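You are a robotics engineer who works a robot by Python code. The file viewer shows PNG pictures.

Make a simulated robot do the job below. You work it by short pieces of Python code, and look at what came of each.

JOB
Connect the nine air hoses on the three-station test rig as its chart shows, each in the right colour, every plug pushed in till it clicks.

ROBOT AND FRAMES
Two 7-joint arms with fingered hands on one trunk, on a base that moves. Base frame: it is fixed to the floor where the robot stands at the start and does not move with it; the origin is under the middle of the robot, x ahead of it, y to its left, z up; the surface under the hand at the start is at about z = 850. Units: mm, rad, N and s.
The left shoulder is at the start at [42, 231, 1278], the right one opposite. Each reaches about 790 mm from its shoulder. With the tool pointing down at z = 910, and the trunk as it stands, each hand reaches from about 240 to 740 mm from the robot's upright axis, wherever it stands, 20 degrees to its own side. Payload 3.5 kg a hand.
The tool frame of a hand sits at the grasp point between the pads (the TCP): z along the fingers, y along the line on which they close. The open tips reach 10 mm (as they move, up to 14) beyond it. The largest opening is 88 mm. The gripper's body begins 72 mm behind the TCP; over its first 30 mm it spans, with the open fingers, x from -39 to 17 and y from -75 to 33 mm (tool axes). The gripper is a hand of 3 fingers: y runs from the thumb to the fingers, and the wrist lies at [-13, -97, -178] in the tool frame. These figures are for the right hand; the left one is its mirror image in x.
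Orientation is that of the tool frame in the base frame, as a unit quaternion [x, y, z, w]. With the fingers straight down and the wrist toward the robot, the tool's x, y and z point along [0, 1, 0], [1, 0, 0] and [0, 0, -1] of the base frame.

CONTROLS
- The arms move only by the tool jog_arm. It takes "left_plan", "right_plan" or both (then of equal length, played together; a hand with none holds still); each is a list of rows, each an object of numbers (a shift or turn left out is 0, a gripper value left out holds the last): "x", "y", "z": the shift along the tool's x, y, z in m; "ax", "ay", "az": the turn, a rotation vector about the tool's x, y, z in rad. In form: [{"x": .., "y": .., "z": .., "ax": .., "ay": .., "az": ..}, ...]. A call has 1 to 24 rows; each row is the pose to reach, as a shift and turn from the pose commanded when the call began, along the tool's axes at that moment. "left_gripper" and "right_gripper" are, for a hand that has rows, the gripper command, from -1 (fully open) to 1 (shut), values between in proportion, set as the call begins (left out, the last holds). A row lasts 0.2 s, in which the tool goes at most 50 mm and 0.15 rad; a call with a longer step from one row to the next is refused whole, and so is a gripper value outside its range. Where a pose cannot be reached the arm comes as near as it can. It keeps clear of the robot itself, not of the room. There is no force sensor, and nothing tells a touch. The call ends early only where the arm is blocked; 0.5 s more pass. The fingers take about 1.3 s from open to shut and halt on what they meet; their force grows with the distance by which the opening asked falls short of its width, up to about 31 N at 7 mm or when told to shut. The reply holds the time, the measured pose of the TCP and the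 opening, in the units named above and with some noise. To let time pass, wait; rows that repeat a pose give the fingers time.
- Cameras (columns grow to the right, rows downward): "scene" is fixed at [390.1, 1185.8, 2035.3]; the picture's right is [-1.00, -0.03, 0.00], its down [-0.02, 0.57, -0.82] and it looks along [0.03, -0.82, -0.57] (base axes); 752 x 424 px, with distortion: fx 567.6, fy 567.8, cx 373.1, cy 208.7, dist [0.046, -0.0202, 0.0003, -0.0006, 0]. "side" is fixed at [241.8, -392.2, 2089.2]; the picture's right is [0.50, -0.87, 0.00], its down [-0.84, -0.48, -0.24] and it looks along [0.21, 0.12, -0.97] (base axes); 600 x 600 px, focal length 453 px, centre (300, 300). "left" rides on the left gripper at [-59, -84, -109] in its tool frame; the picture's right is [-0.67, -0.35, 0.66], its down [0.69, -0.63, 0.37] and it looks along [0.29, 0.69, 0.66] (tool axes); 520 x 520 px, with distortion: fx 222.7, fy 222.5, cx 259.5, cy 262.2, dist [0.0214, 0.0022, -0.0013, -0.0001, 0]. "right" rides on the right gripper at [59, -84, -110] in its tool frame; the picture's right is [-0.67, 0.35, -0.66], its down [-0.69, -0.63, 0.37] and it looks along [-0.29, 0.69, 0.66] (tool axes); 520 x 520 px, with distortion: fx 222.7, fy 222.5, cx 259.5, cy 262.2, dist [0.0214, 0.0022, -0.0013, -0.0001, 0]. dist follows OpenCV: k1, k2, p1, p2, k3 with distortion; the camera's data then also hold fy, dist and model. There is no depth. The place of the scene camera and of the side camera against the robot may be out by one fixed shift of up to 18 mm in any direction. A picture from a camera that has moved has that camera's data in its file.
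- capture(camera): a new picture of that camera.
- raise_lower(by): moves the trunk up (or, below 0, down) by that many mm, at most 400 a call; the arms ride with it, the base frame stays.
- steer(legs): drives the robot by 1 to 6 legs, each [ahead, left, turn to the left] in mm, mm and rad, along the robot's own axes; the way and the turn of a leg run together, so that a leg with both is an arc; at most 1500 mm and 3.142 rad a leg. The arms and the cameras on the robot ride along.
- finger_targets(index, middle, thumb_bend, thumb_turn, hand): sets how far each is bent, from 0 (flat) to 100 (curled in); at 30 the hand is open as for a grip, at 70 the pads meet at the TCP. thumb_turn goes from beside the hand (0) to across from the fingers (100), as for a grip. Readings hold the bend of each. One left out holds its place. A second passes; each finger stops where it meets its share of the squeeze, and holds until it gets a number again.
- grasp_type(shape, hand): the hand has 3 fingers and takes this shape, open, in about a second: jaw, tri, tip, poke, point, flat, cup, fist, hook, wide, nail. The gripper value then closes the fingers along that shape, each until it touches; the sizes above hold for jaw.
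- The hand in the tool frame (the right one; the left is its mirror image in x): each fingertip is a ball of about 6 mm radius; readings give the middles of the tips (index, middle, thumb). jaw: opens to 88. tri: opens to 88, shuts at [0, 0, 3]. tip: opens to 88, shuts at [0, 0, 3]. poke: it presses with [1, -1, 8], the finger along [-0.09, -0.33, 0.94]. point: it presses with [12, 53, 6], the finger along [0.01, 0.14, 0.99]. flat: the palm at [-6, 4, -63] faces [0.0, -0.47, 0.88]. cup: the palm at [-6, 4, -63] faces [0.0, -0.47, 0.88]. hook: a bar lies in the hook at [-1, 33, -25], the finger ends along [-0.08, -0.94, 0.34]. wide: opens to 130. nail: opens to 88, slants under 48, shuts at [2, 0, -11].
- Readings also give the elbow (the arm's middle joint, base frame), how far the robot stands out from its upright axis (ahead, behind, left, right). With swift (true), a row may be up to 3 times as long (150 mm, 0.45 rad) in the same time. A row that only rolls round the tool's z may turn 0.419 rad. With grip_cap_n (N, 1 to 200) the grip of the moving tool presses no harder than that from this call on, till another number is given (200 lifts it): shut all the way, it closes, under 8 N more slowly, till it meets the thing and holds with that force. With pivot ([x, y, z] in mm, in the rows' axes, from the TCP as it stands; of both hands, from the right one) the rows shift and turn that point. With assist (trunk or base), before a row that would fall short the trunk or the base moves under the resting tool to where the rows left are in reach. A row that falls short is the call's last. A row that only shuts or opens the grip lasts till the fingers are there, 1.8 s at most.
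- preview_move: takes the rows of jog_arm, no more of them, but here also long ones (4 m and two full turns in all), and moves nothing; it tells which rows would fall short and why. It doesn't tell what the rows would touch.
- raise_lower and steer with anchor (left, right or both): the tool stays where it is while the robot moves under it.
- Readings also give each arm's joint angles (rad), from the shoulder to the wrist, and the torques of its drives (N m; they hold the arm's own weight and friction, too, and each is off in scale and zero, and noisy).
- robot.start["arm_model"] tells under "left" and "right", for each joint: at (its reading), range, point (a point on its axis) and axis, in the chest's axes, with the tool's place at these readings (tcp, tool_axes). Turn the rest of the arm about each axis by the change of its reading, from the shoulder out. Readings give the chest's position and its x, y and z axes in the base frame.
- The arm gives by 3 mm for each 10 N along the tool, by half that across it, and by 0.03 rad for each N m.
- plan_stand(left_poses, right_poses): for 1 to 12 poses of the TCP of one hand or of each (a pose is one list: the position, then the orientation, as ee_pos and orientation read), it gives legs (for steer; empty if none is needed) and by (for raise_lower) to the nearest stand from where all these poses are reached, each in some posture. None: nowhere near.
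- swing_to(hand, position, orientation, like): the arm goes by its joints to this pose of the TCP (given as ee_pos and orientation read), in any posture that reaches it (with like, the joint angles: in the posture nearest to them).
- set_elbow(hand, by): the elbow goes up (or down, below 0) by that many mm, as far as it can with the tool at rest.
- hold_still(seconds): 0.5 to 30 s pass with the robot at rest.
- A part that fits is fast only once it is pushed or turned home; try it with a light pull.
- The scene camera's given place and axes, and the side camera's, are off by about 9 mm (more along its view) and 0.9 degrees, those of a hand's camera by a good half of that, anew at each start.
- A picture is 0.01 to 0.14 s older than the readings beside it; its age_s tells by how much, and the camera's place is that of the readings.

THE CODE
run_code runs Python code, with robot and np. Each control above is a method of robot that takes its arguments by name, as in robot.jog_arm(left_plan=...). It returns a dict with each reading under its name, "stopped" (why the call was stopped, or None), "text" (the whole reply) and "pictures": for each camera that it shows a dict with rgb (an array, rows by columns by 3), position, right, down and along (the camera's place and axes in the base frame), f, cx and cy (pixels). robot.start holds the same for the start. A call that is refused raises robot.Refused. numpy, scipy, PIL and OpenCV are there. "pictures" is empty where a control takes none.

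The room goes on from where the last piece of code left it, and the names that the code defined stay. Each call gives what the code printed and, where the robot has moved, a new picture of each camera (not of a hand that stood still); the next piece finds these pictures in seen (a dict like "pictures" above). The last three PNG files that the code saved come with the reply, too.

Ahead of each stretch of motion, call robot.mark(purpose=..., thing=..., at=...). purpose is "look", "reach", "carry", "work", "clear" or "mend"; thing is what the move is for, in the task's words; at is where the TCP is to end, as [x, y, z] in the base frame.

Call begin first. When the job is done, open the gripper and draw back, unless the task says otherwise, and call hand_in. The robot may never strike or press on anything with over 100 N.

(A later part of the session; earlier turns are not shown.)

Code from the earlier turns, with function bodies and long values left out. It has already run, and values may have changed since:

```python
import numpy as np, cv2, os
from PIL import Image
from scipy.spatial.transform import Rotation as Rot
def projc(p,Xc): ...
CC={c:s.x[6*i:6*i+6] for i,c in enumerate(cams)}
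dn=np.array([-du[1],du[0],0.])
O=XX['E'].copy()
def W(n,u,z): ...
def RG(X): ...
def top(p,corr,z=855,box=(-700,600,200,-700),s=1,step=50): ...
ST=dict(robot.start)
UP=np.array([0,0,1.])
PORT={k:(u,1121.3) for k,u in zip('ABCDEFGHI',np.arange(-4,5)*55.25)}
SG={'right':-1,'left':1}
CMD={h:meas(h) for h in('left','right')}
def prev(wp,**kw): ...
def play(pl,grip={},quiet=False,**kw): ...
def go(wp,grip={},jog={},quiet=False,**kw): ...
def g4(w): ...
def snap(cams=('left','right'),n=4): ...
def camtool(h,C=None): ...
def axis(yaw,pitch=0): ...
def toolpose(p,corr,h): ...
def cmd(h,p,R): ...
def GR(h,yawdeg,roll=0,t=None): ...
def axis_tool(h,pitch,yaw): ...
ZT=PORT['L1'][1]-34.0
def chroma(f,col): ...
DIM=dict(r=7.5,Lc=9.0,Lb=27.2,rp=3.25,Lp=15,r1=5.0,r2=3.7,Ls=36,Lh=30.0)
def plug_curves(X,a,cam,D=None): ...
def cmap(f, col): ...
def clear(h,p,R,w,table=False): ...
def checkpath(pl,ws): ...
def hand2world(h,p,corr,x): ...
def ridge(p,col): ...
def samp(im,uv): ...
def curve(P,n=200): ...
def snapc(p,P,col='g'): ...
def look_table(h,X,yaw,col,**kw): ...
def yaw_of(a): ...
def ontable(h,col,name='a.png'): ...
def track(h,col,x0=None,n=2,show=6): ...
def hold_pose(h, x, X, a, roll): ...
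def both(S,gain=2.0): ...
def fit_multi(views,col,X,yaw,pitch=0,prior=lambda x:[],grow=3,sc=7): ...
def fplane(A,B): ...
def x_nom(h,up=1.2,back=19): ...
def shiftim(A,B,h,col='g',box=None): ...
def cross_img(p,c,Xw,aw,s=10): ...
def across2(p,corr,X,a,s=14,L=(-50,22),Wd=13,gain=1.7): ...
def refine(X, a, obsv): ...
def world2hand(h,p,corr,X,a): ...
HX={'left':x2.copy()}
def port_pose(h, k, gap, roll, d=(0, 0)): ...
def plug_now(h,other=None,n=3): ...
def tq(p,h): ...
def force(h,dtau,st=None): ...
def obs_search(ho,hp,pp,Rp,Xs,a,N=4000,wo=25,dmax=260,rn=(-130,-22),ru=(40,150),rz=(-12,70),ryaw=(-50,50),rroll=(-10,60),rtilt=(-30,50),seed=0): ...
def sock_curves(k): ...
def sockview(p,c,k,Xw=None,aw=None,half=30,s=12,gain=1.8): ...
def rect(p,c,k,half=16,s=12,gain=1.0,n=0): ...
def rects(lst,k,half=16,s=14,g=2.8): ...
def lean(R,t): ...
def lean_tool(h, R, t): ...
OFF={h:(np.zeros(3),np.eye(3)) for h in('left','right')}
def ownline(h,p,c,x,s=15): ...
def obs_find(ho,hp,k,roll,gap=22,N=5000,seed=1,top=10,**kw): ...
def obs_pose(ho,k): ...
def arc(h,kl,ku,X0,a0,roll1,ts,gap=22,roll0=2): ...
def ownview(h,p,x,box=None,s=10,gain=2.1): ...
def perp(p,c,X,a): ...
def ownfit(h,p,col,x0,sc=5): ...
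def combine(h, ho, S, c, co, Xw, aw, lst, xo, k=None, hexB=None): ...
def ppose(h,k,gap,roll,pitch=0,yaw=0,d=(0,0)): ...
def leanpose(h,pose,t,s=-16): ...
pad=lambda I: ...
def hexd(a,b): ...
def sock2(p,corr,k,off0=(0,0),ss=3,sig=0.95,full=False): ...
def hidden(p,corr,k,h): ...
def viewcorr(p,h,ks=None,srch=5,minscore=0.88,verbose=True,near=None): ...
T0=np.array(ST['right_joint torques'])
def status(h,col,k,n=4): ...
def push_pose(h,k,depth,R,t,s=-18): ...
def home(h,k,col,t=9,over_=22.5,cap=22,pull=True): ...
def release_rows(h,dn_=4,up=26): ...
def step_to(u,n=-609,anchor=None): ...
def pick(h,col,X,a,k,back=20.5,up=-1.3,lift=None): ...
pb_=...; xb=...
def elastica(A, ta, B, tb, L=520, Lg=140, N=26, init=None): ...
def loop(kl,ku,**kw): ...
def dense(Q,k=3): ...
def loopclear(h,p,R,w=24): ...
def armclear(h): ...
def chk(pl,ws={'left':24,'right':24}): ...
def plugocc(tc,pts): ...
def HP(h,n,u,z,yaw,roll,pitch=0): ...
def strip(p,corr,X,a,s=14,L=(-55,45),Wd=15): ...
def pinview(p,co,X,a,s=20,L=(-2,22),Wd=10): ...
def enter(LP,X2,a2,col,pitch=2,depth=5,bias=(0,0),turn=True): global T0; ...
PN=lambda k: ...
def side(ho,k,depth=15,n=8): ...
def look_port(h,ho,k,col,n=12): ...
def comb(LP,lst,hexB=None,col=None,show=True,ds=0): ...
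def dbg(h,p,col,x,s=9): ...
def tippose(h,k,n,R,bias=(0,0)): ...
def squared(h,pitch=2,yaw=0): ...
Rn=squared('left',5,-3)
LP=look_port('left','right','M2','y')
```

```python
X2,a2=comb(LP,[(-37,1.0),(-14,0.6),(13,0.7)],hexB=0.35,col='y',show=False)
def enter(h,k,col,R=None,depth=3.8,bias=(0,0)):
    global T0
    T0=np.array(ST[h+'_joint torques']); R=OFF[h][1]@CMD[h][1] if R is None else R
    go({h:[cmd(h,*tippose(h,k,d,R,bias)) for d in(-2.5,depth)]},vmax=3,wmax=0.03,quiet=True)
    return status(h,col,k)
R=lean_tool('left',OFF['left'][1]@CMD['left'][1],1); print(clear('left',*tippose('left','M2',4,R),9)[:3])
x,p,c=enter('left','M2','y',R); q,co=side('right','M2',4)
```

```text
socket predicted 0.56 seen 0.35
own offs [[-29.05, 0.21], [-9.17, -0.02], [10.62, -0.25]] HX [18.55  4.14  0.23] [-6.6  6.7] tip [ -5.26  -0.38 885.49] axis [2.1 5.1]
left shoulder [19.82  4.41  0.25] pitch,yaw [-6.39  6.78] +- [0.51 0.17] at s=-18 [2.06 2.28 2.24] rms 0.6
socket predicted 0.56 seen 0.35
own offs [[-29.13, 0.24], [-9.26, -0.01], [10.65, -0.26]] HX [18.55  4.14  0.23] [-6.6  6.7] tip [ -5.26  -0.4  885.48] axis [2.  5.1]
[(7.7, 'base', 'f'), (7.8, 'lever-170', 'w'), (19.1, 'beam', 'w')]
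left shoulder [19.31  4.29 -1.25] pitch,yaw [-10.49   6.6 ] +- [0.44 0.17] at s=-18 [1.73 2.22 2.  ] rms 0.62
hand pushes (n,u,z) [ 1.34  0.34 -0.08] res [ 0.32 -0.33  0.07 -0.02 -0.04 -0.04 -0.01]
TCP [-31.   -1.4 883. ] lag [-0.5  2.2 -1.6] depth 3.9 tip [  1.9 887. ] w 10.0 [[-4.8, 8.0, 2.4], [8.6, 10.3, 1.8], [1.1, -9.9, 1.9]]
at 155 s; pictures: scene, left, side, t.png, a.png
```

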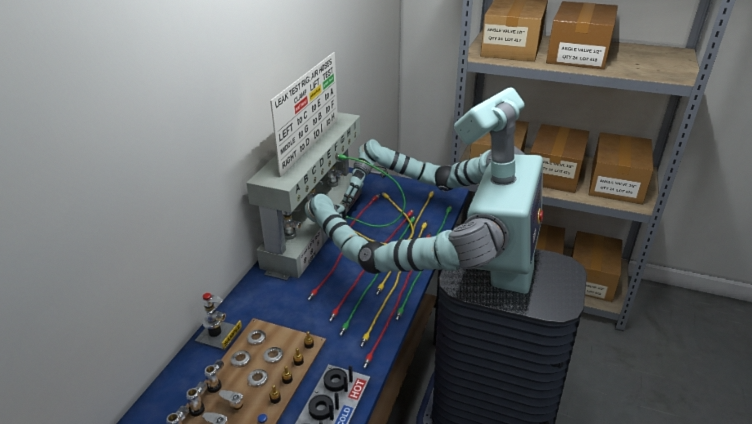

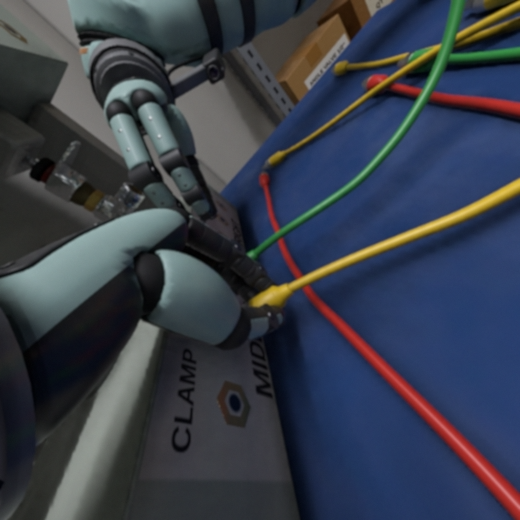

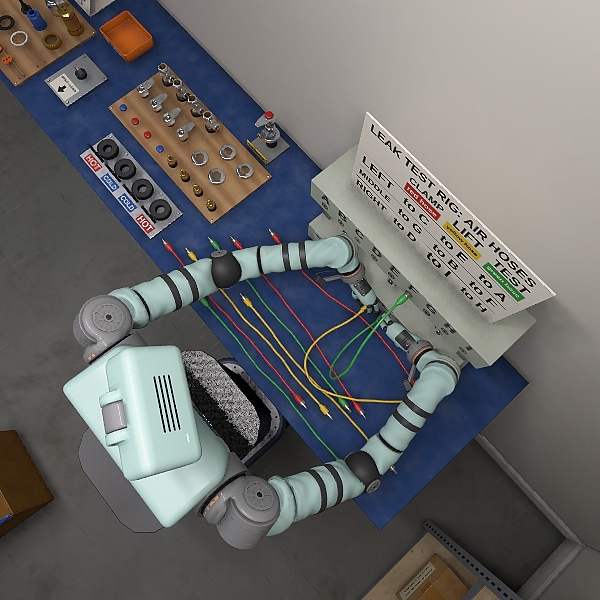

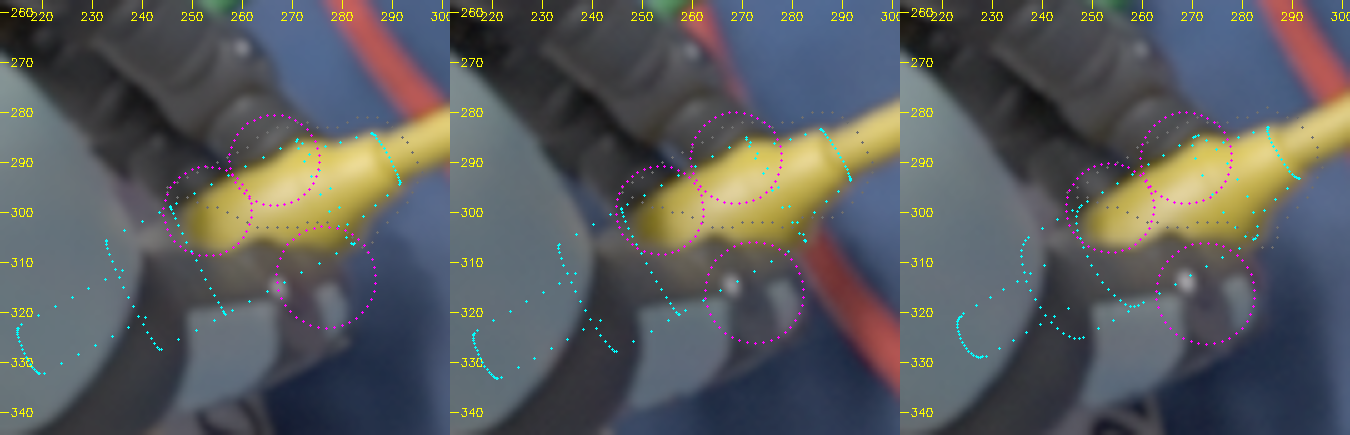

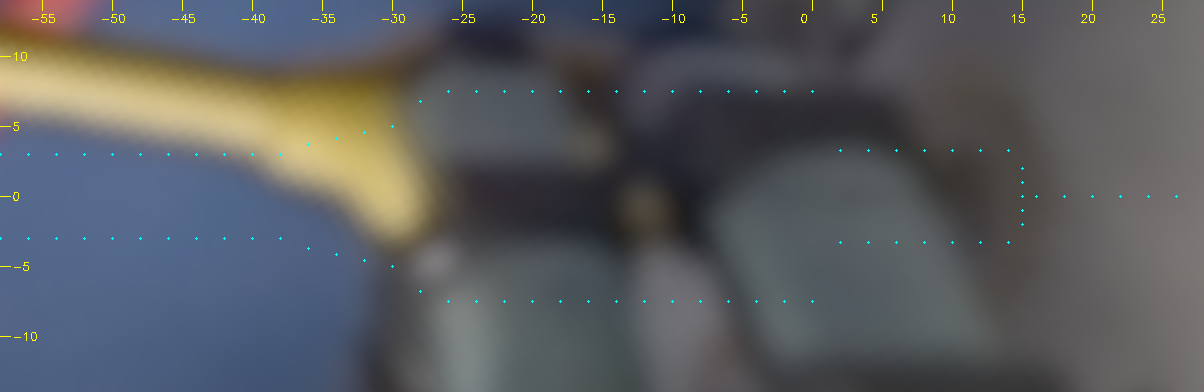

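```python
OFF['left']=(toolpose(p,c,'left')[0]-CMD['left'][0],OFF['left'][1])
Ra=OFF['left'][1]@CMD['left'][1]; Rt=GR('left',0,10,8)
from scipy.spatial.transform import Slerp
def mix(R0,R1,t): return Rot.from_rotvec(Rot.from_matrix(R1@R0.T).as_rotvec()*t).as_matrix()@R0
HX['left']=np.r_[19.3,4.0,-0.3,np.radians(-7),np.radians(6.6)]
w=[push_pose('left','M2',8,mix(Ra,Rt,0.45),0),push_pose('left','M2',12,Rt,0)]
w[0]=(w[0][0]-1.2*UP,w[0][1])
print([clear('left',*q,9)[:2] for q in w],RG(CMD['left'][0]+OFF['left'][0]),[RG(q[0]) for q in w])
go({'left':[cmd('left',*q) for q in w]},vmax=3,wmax=0.035,quiet=True)
HX['left'][1:]=[1,1.5,0.05,0.02]; x,p,c=status('left','y','M2'); q,co=side('right','M2',11)
```

```text
[[(7.7, 'base', 'f'), (15.1, 'lever-170', 'w')], [(7.1, 'base', 'f'), (18.2, 'beam', 'w')]] [-31.04  -1.36 882.97] [array([-26.72,  -2.18, 886.52]), array([-22.8 ,  -2.19, 887.61])]
left shoulder [16.98  1.04  3.17] pitch,yaw [6.24 1.12] +- [0.39 0.17] at s=-18 [-0.91  0.69  1.21] rms 0.82
hand pushes (n,u,z) [ 5.23 -0.5   1.75] res [-0.21 -0.99  0.58  0.42 -0.14 -0.1  -0.04]
TCP [-24.2  -2.3 888.8] lag [-1.4 -0.1  1.2] depth 8.1 tip [ -0.9 888.5] w 10.3 [[-6.3, 9.7, 3.4], [8.6, 10.3, 1.8], [-0.9, -10.0, 1.6]]
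at 157 s; pictures: scene, left, side, t.png, a.png
```

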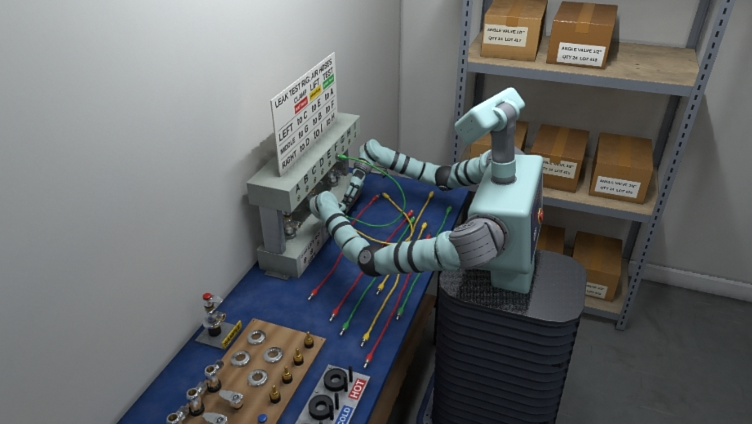

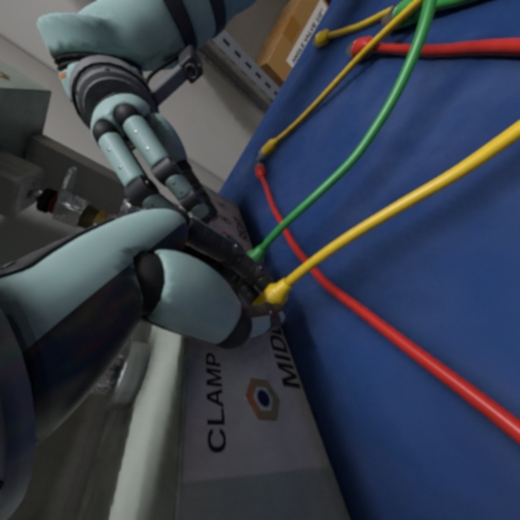

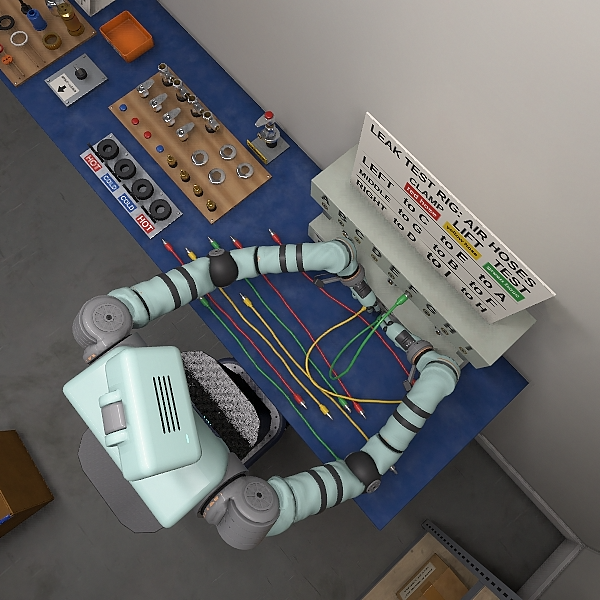

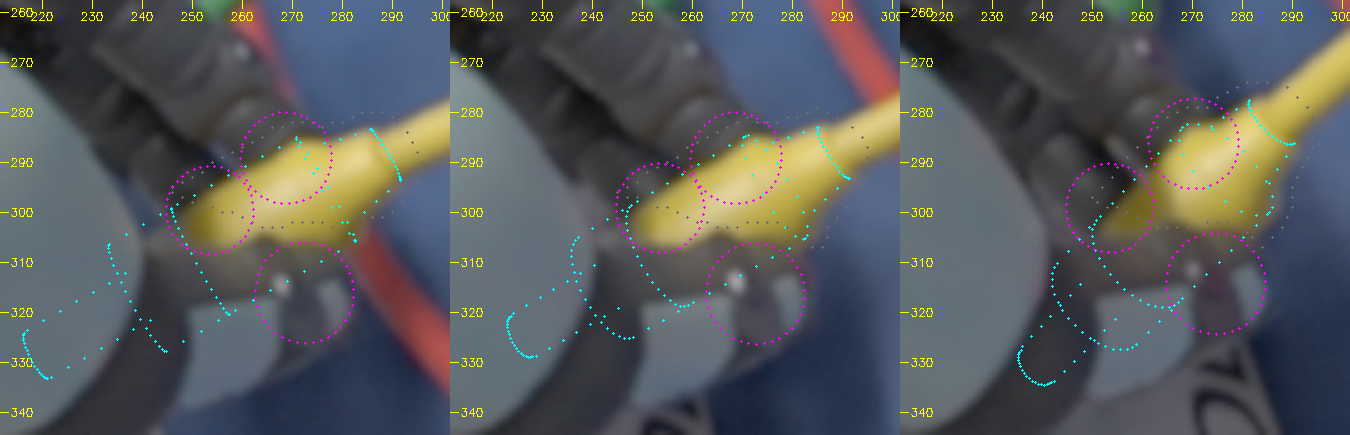

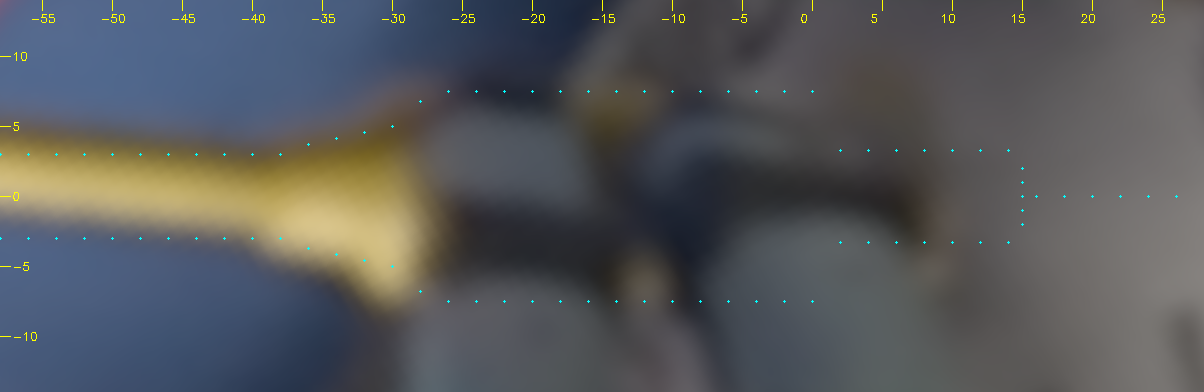

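```python
def regrip(h,k,depth,R,x=23,zg=-1.0,cap=27):
    a=R.T@dn; HX[h]=np.r_[np.array([SG[h]*(x-18),-0.3,zg])+18*a,np.arctan2(a[2],SG[h]*a[0]),np.arcsin(a[1])]
    cp,cR=CMD[h]; q=cmd(h,*push_pose(h,k,depth,R,0)); print('shift',RG(O+q[0]-cp))
    play({h:[(cp-1.5*dn,cR),(cp-2*dn,cR),((cp+q[0])/2-1*dn,mix(cR,q[1],.5)),q,q]},{h:g4(20)},quiet=True)
    play({h:[q]},{h:g4(1)},quiet=True,grip_cap_n=cap)
OFF['left']=(OFF['left'][0]+0.6*UP,OFF['left'][1])
Rt=GR('left',0,10,9); regrip('left','M2',8.3,Rt); T0=np.array(ST['left_joint torques'])
x,p,c=status('left','y','M2')
```

```text
shift [-6.68  2.79 -3.58]
left shoulder [22.61 -0.35  0.9 ] pitch,yaw [12.04  0.07] +- [0.45 0.17] at s=-18 [ 5.01 -0.38 -2.86] rms 0.95
hand pushes (n,u,z) [0. 0. 0.] res [0. 0. 0. 0. 0. 0. 0.]
TCP [-28.8   0.4 884.9] lag [ 0.7 -0.2  0.2] depth 8.8 tip [  0.  886.5] w 9.8 [[-4.1, 8.5, 2.1], [11.3, 10.3, 3.3], [0.7, -10.4, 1.1]]
at 159 s; pictures: scene, left, side, t.png
```

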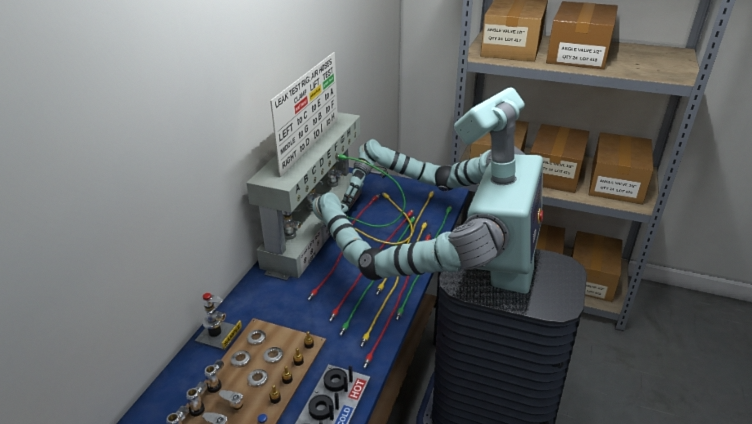

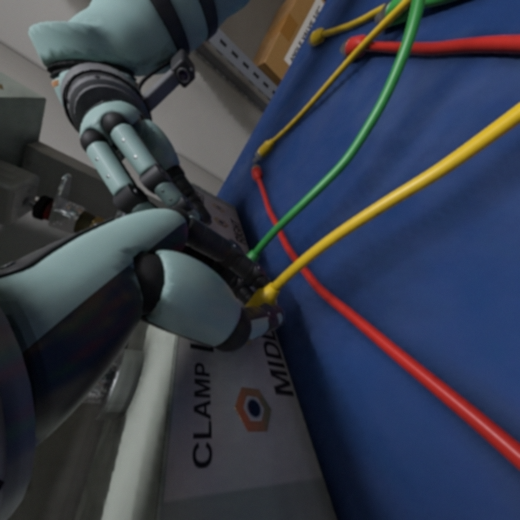

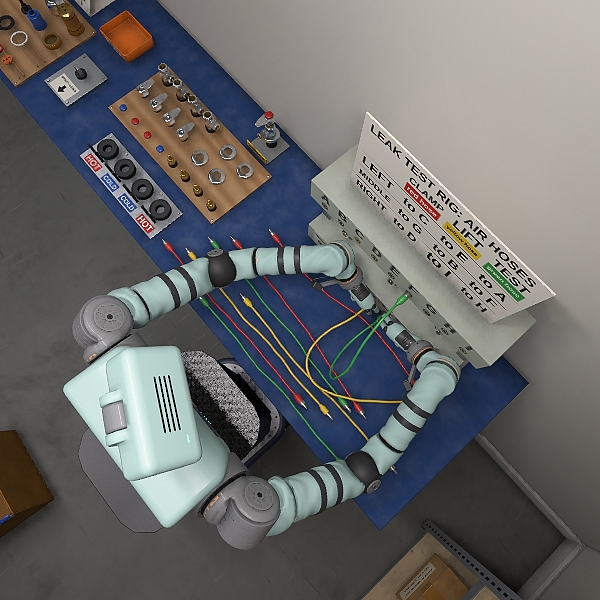

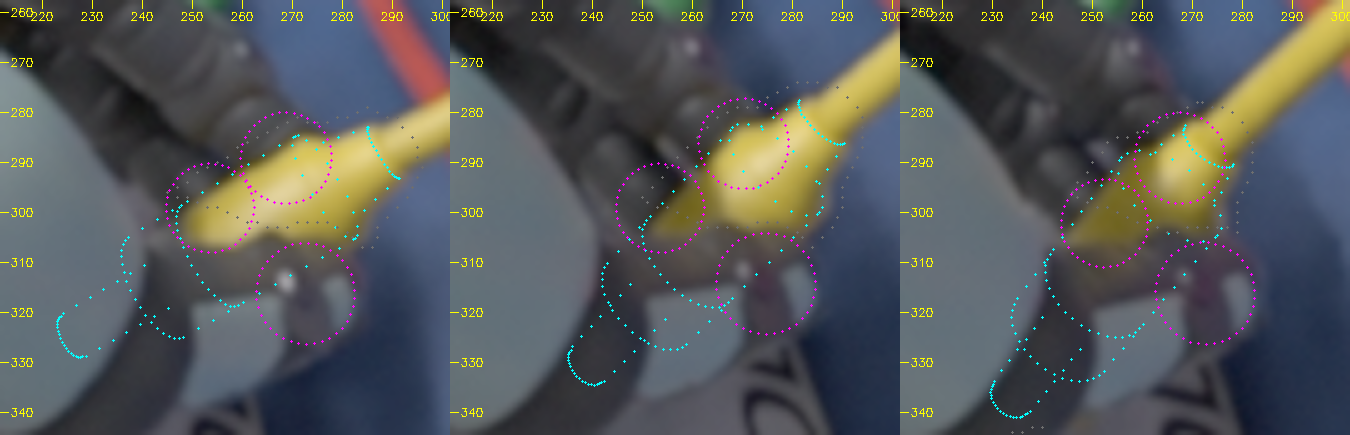

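```python
HX['left']=x.copy(); cp,cR=CMD['left']; print(clear('left',cp+OFF['left'][0]+12*dn,cR,9)[:2])
go({'left':[(cp+16.5*dn,cR)]},vmax=3.5,quiet=True)
x,p,c=status('left','y','M2'); q,co=side('right','M2',15)
```

```text
[(1.9, 'base', 'f'), (19.5, 'plugM3', 'f')]
left shoulder [17.25 -0.58  2.3 ] pitch,yaw [21.85  0.34] +- [0.54 0.17] at s=-18 [ 0.54 -0.69 -4.4 ] rms 1.82
hand pushes (n,u,z) [19.47 -1.35  6.64] res [ 0.32 -2.6   1.72 -0.4  -0.18 -0.26 -0.2 ]
TCP [-19.4   0.5 883.5] lag [-6.4 -0.1 -1.1] depth 13.7 tip [  0.9 880.4] w 9.4 [[-4.1, 8.5, 2.1], [11.3, 10.3, 3.3], [-5.8, -7.0, 0.2]]
at 161 s; pictures: scene, left, side, t.png, a.png
```

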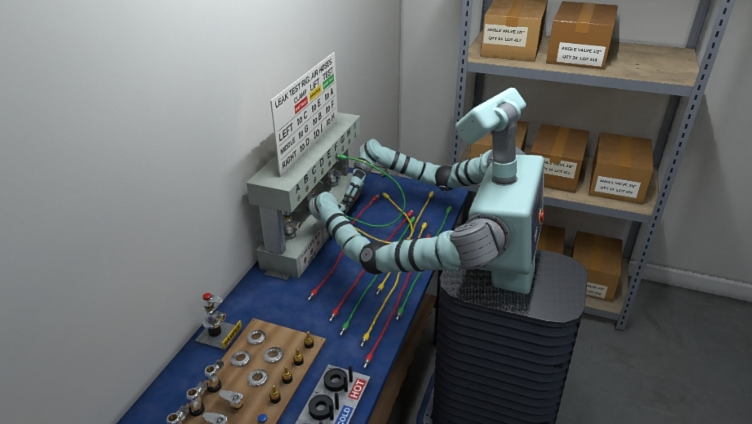

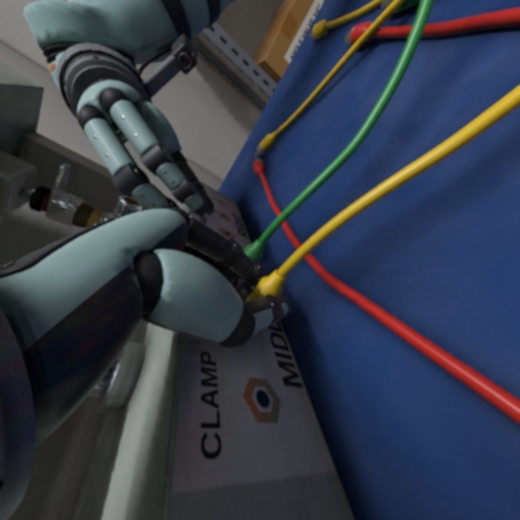

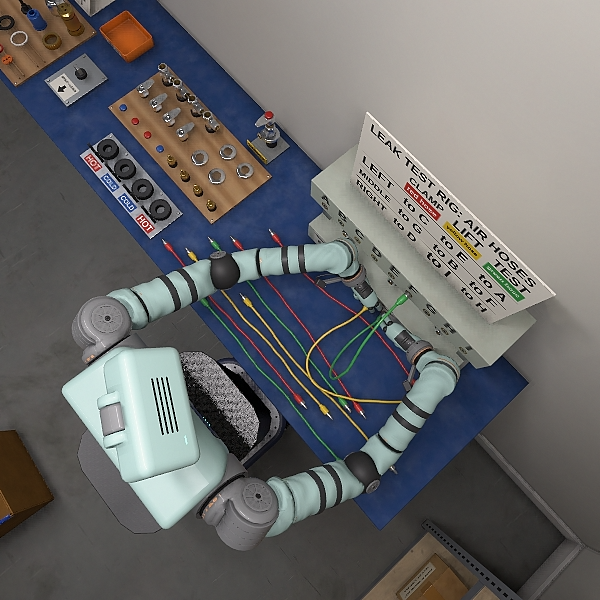

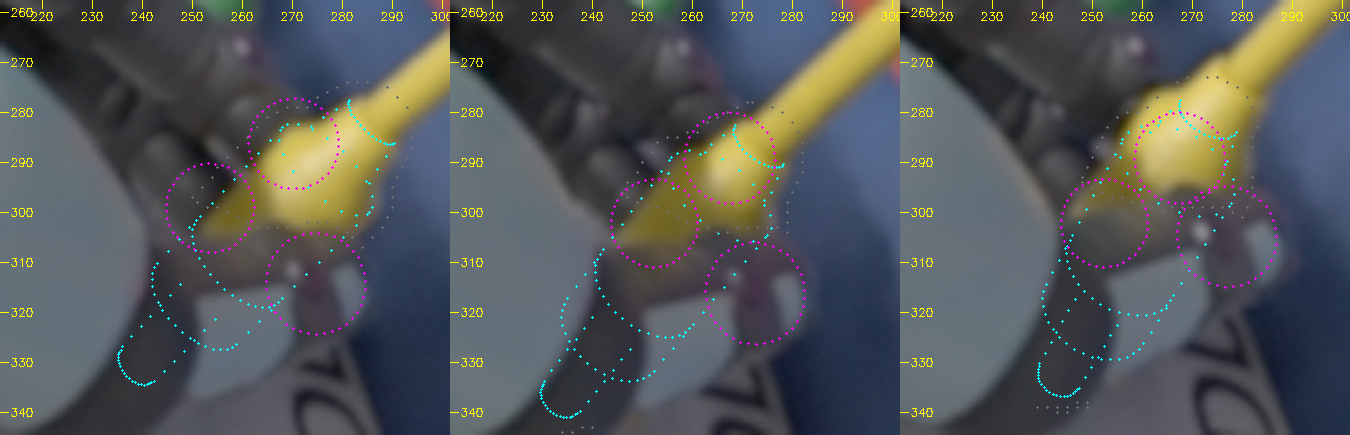

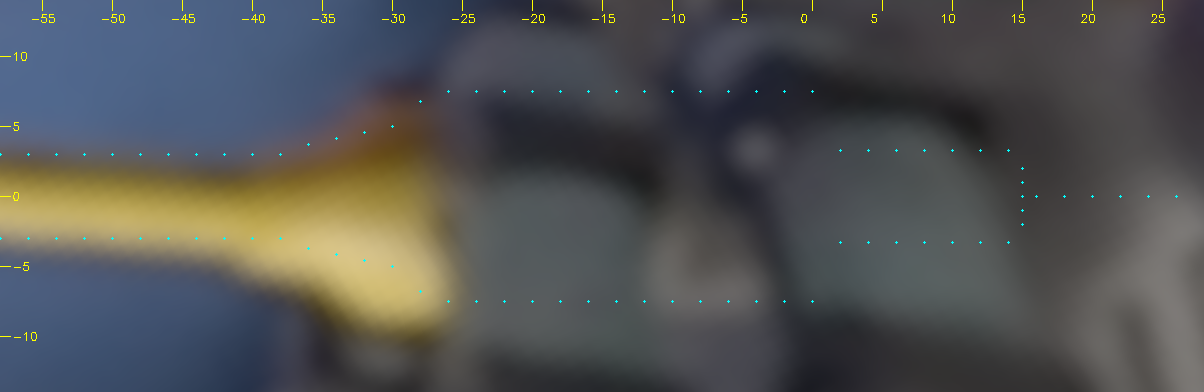

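```python
cp,cR=CMD['left']; go({'left':[(cp-9*dn,cR)]},vmax=6,quiet=True)
regrip('left','M2',10.3,GR('left',0,10,9),x=25.5,zg=1.5,cap=22); T0=np.array(ST['left_joint torques'])
x,p,c=status('left','y','M2'); q,co=side('right','M2',15)
```

```text
shift [-8.36 -0.36  2.05]
left shoulder [24.26 -0.36  3.62] pitch,yaw [12.49 -0.08] +- [0.52 0.17] at s=-18 [ 6.69 -0.33 -0.27] rms 0.81
hand pushes (n,u,z) [0. 0. 0.] res [0. 0. 0. 0. 0. 0. 0.]
TCP [-30.3  -0.6 887.1] lag [ 0.  -0.9  0.5] depth 9.3 tip [ -0.7 886.3] w 9.5 [[-6.6, 7.9, 3.0], [8.8, 10.9, 2.9], [-0.1, -10.0, 1.2]]
at 165 s; pictures: scene, left, side, t.png, a.png
```

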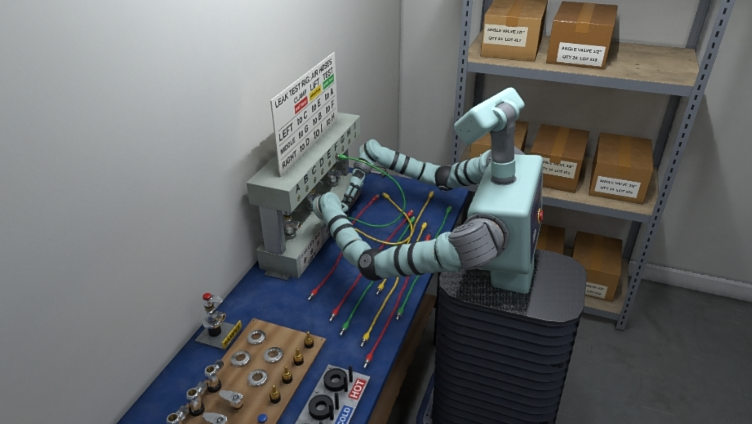

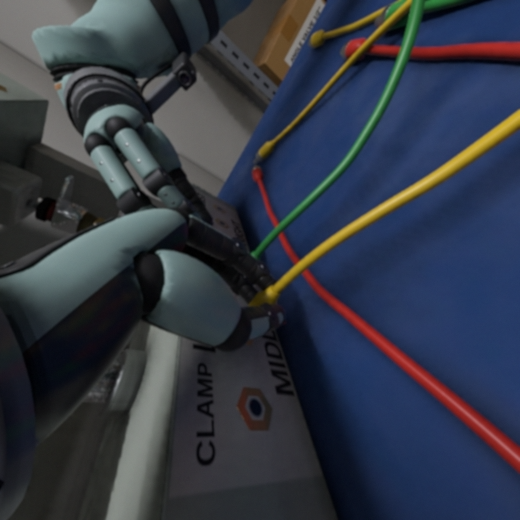

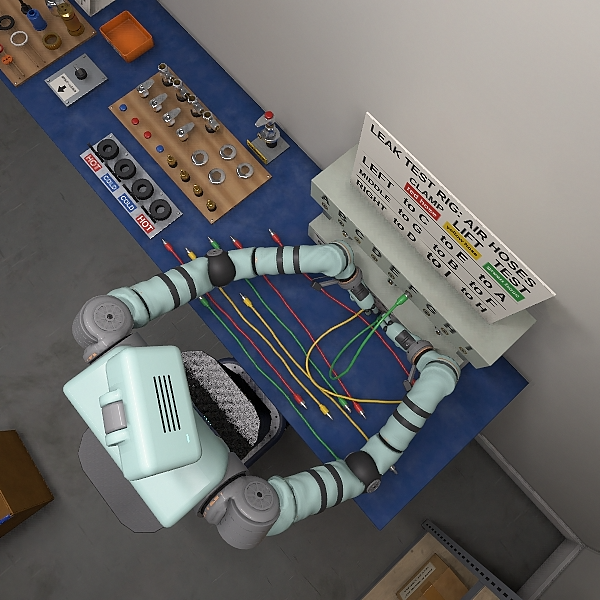

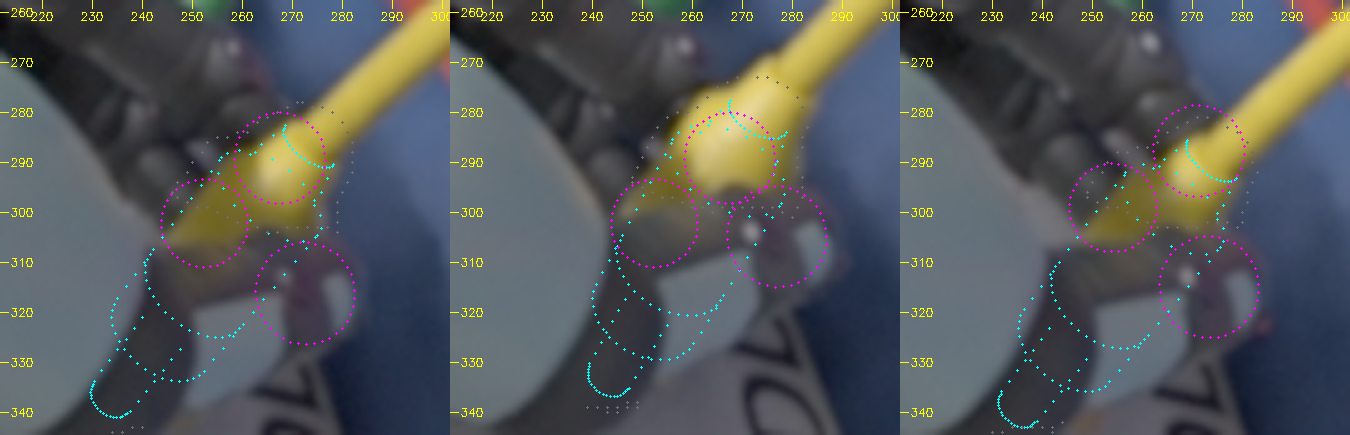

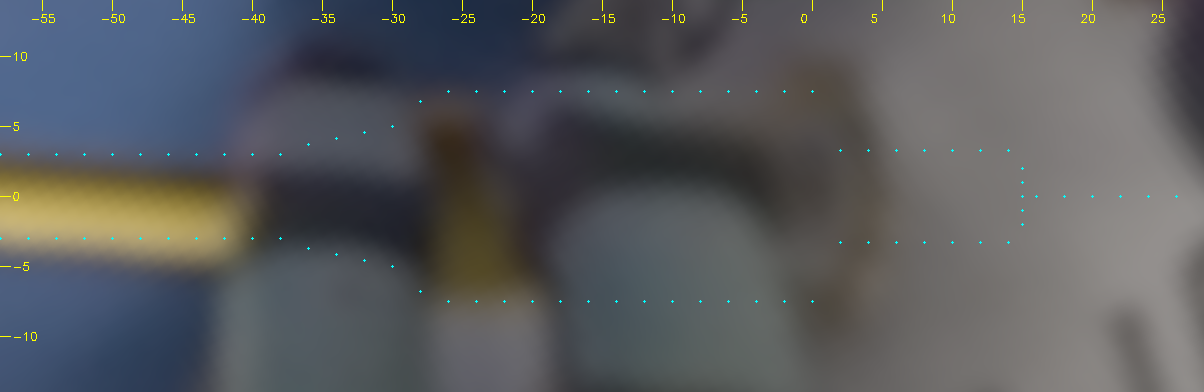

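```python
HX['left']=x.copy(); cp,cR=CMD['left']
go({'left':[(cp+18*dn-0.5*UP,cR)]},{'left':g4(1)},{'grip_cap_n':25},vmax=3.5,quiet=True)
HX['left'][0]-=5; x,p,c=status('left','y','M2'); q,co=side('right','M2',15)
```

```text
left shoulder [22.48 -0.34  5.87] pitch,yaw [16.9   0.07] +- [0.47 0.17] at s=-18 [ 5.26 -0.36  0.64] rms 1.2
hand pushes (n,u,z) [34.02  0.05  1.28] res [ 0.57 -4.28  2.24  0.82 -0.54 -0.44 -0.2 ]
TCP [-22.5   0.6 886.9] lag [-10.2   0.4   0.7] depth 15.9 tip [  1.6 882.3] w 7.7 [[-5.7, 9.1, 3.3], [7.5, 10.6, 3.1], [-3.0, -10.3, 1.3]]
at 166 s; pictures: scene, left, side, t.png, a.png
```

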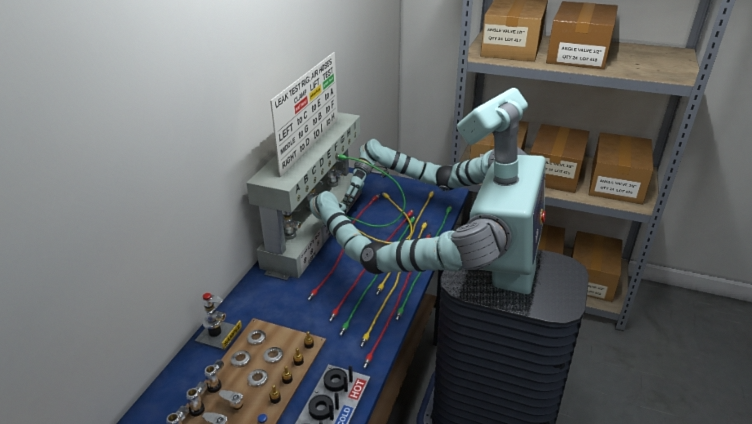

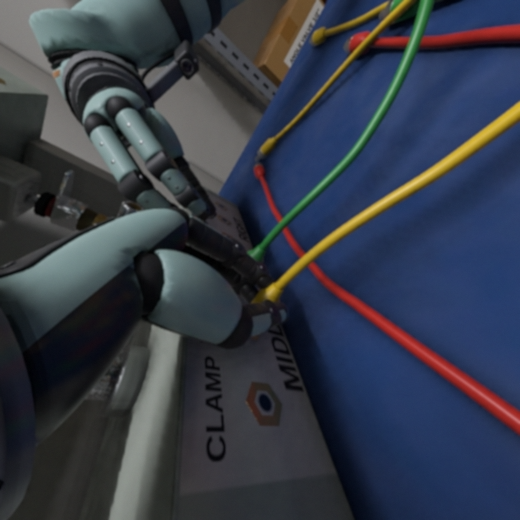

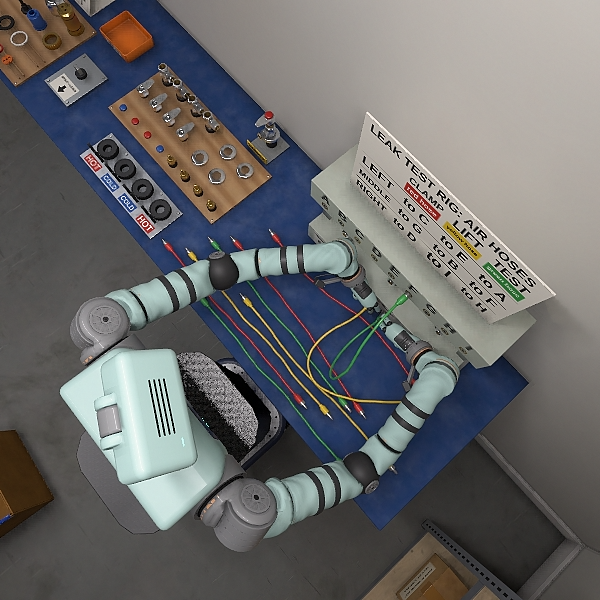

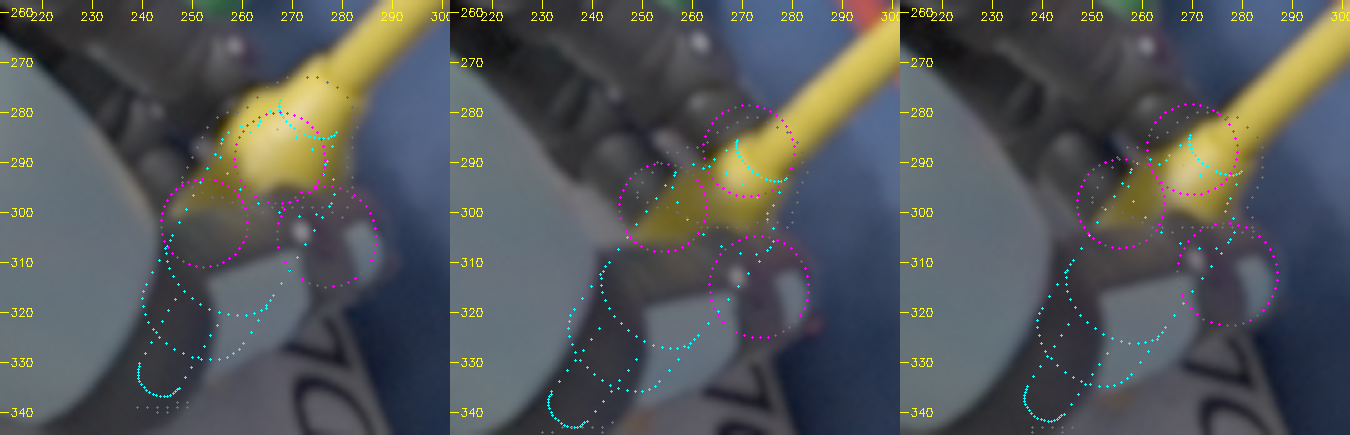

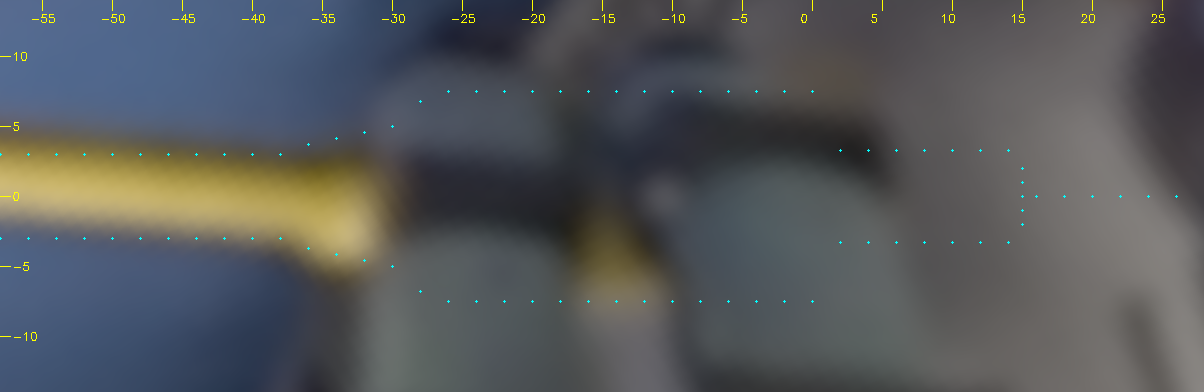

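```python
cp,cR=CMD['left']; go({'left':[(cp-16*dn,cR)]},vmax=7,quiet=True)
HX['left']=x+np.r_[2,0,0,0,0]; x,p,c=status('left','y','M2'); q,co=side('right','M2',15)
def topview(box=(-560,460,20,-400),s=1.5,name='b.png',z=None):
    P=snap(('side',),6)['side']; Image.fromarray(top(P,CC['side'],ZT+7 if z is None else z,box,s,50)).save(name); return P
Image.fromarray(top(p,c,ZT+7,(130,430,0,-300),3,50)).save('b.png')
```

```text
left shoulder [24.4  -0.34  3.04] pitch,yaw [12.34  0.03] +- [0.53 0.17] at s=-18 [ 6.82 -0.35 -0.81] rms 0.77
hand pushes (n,u,z) [-0.8   0.1  -1.56] res [-0.58  0.41 -0.18  0.67 -0.08  0.06  0.18]
TCP [-26.   -0.4 886.7] lag [ 2.4 -0.6  0.5] depth 13.7 tip [ -0.5 886.4] w 7.4 [[-4.8, 7.7, 3.0], [9.5, 10.8, 3.0], [-0.2, -9.7, 2.4]]
at 167 s; pictures: scene, right, left, side, t.png, a.png, b.png
```

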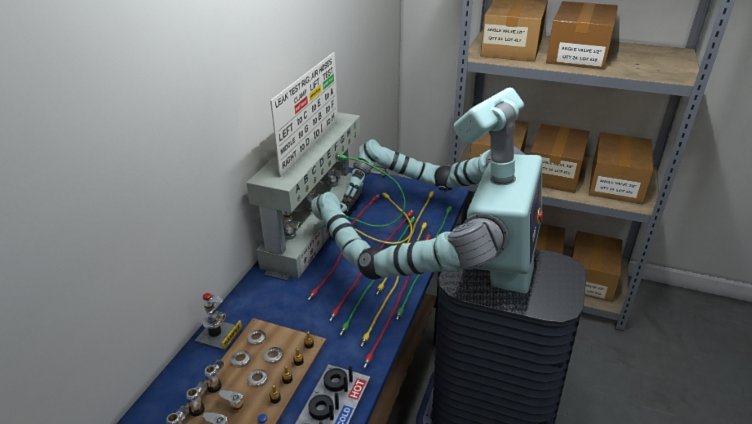

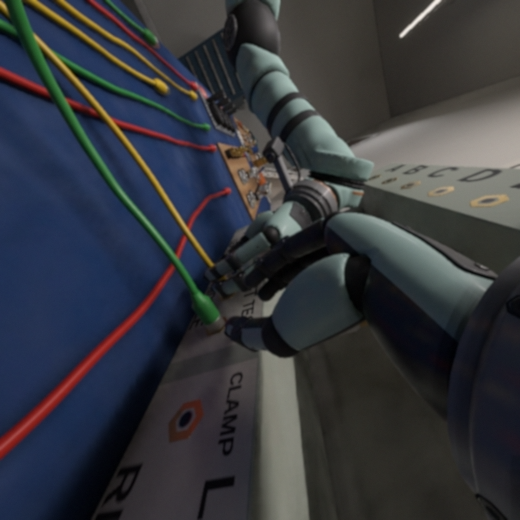

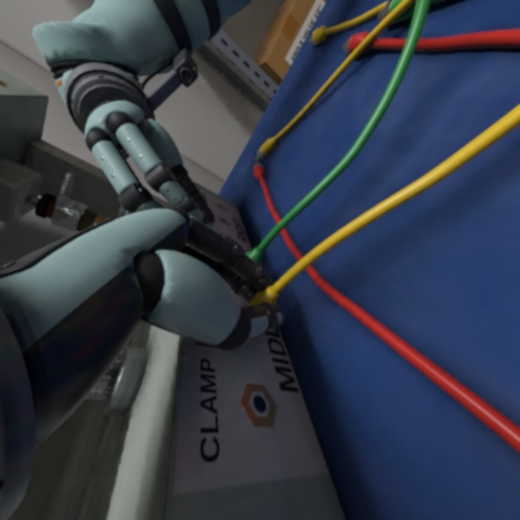

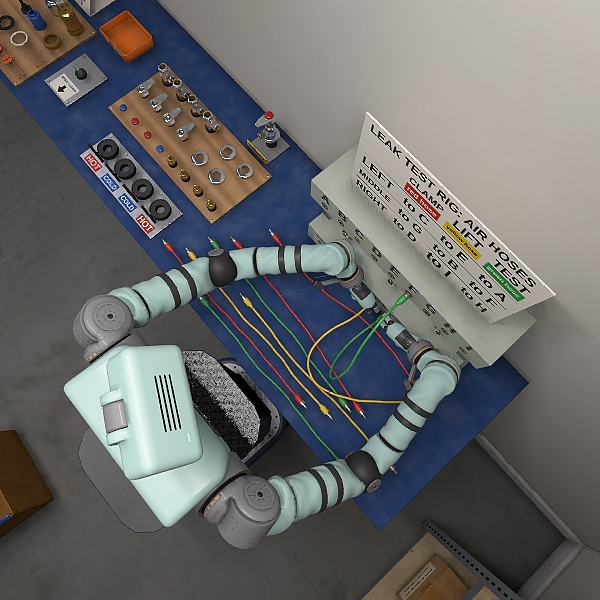

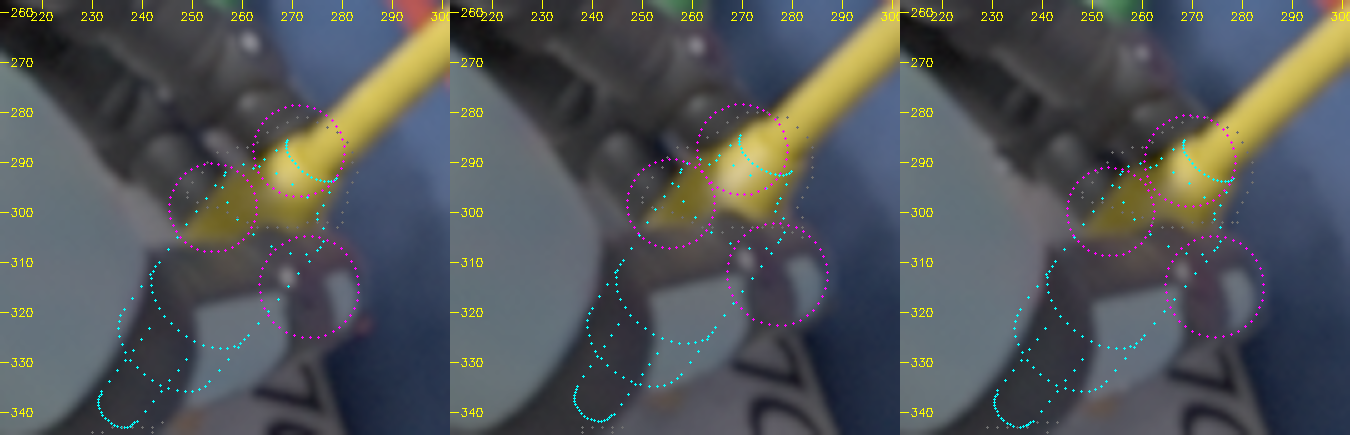

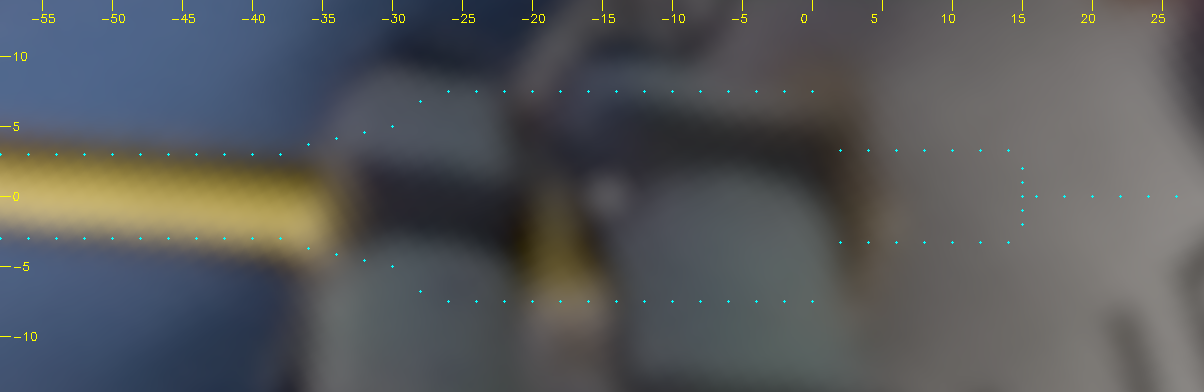

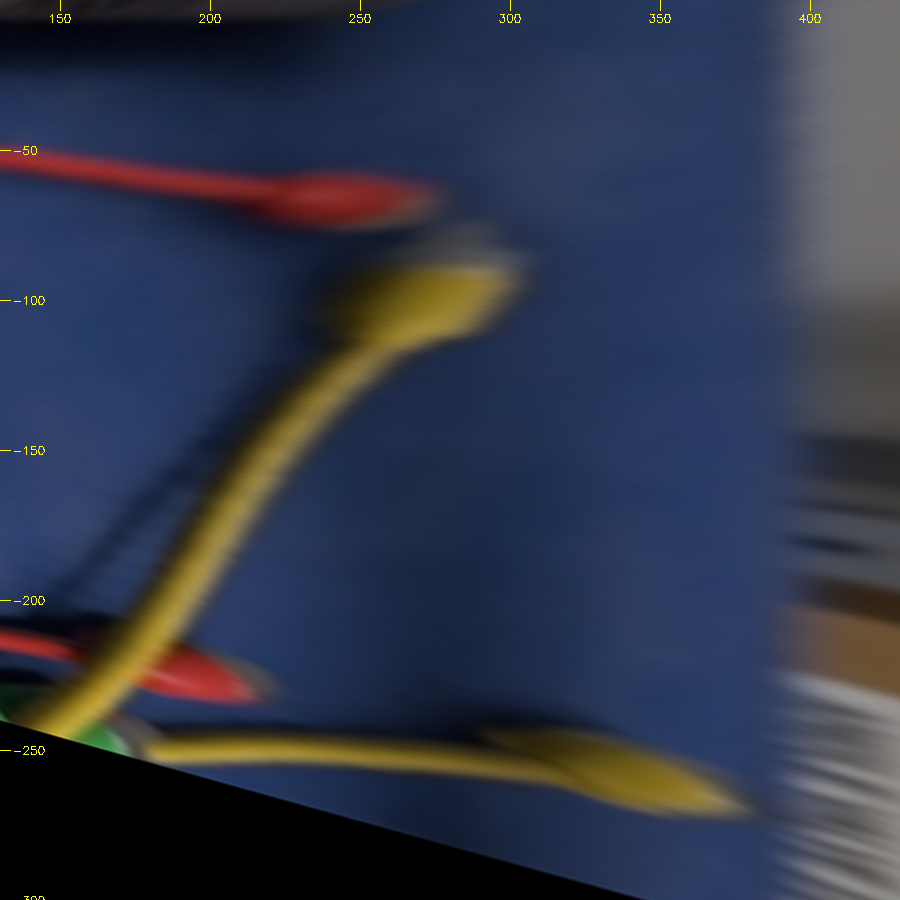

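```python
q0=q; cp,cR=CMD['left']; go({'left':[(cp-3.2*dn,cR)]},vmax=4,quiet=True)
x,p,c=status('left','y','M2'); q,co=side('right','M2',15)
```

```text
left shoulder [25.73 -0.32  0.83] pitch,yaw [ 8.17 -0.02] +- [0.64 0.17] at s=-18 [ 7.91 -0.32 -1.72] rms 0.61
hand pushes (n,u,z) [-9.87  0.46 -2.19] res [-0.38  1.76 -0.93  0.36  0.08  0.19  0.16]
TCP [-27.7  -1.5 885.9] lag [ 3.8 -1.8 -0.3] depth 12.8 tip [ -2.4 889.1] w 7.1 [[-3.9, 7.5, 2.2], [7.6, 12.1, 3.9], [1.5, -9.5, 0.7]]
at 168 s; pictures: scene, side, t.png, a.png
```

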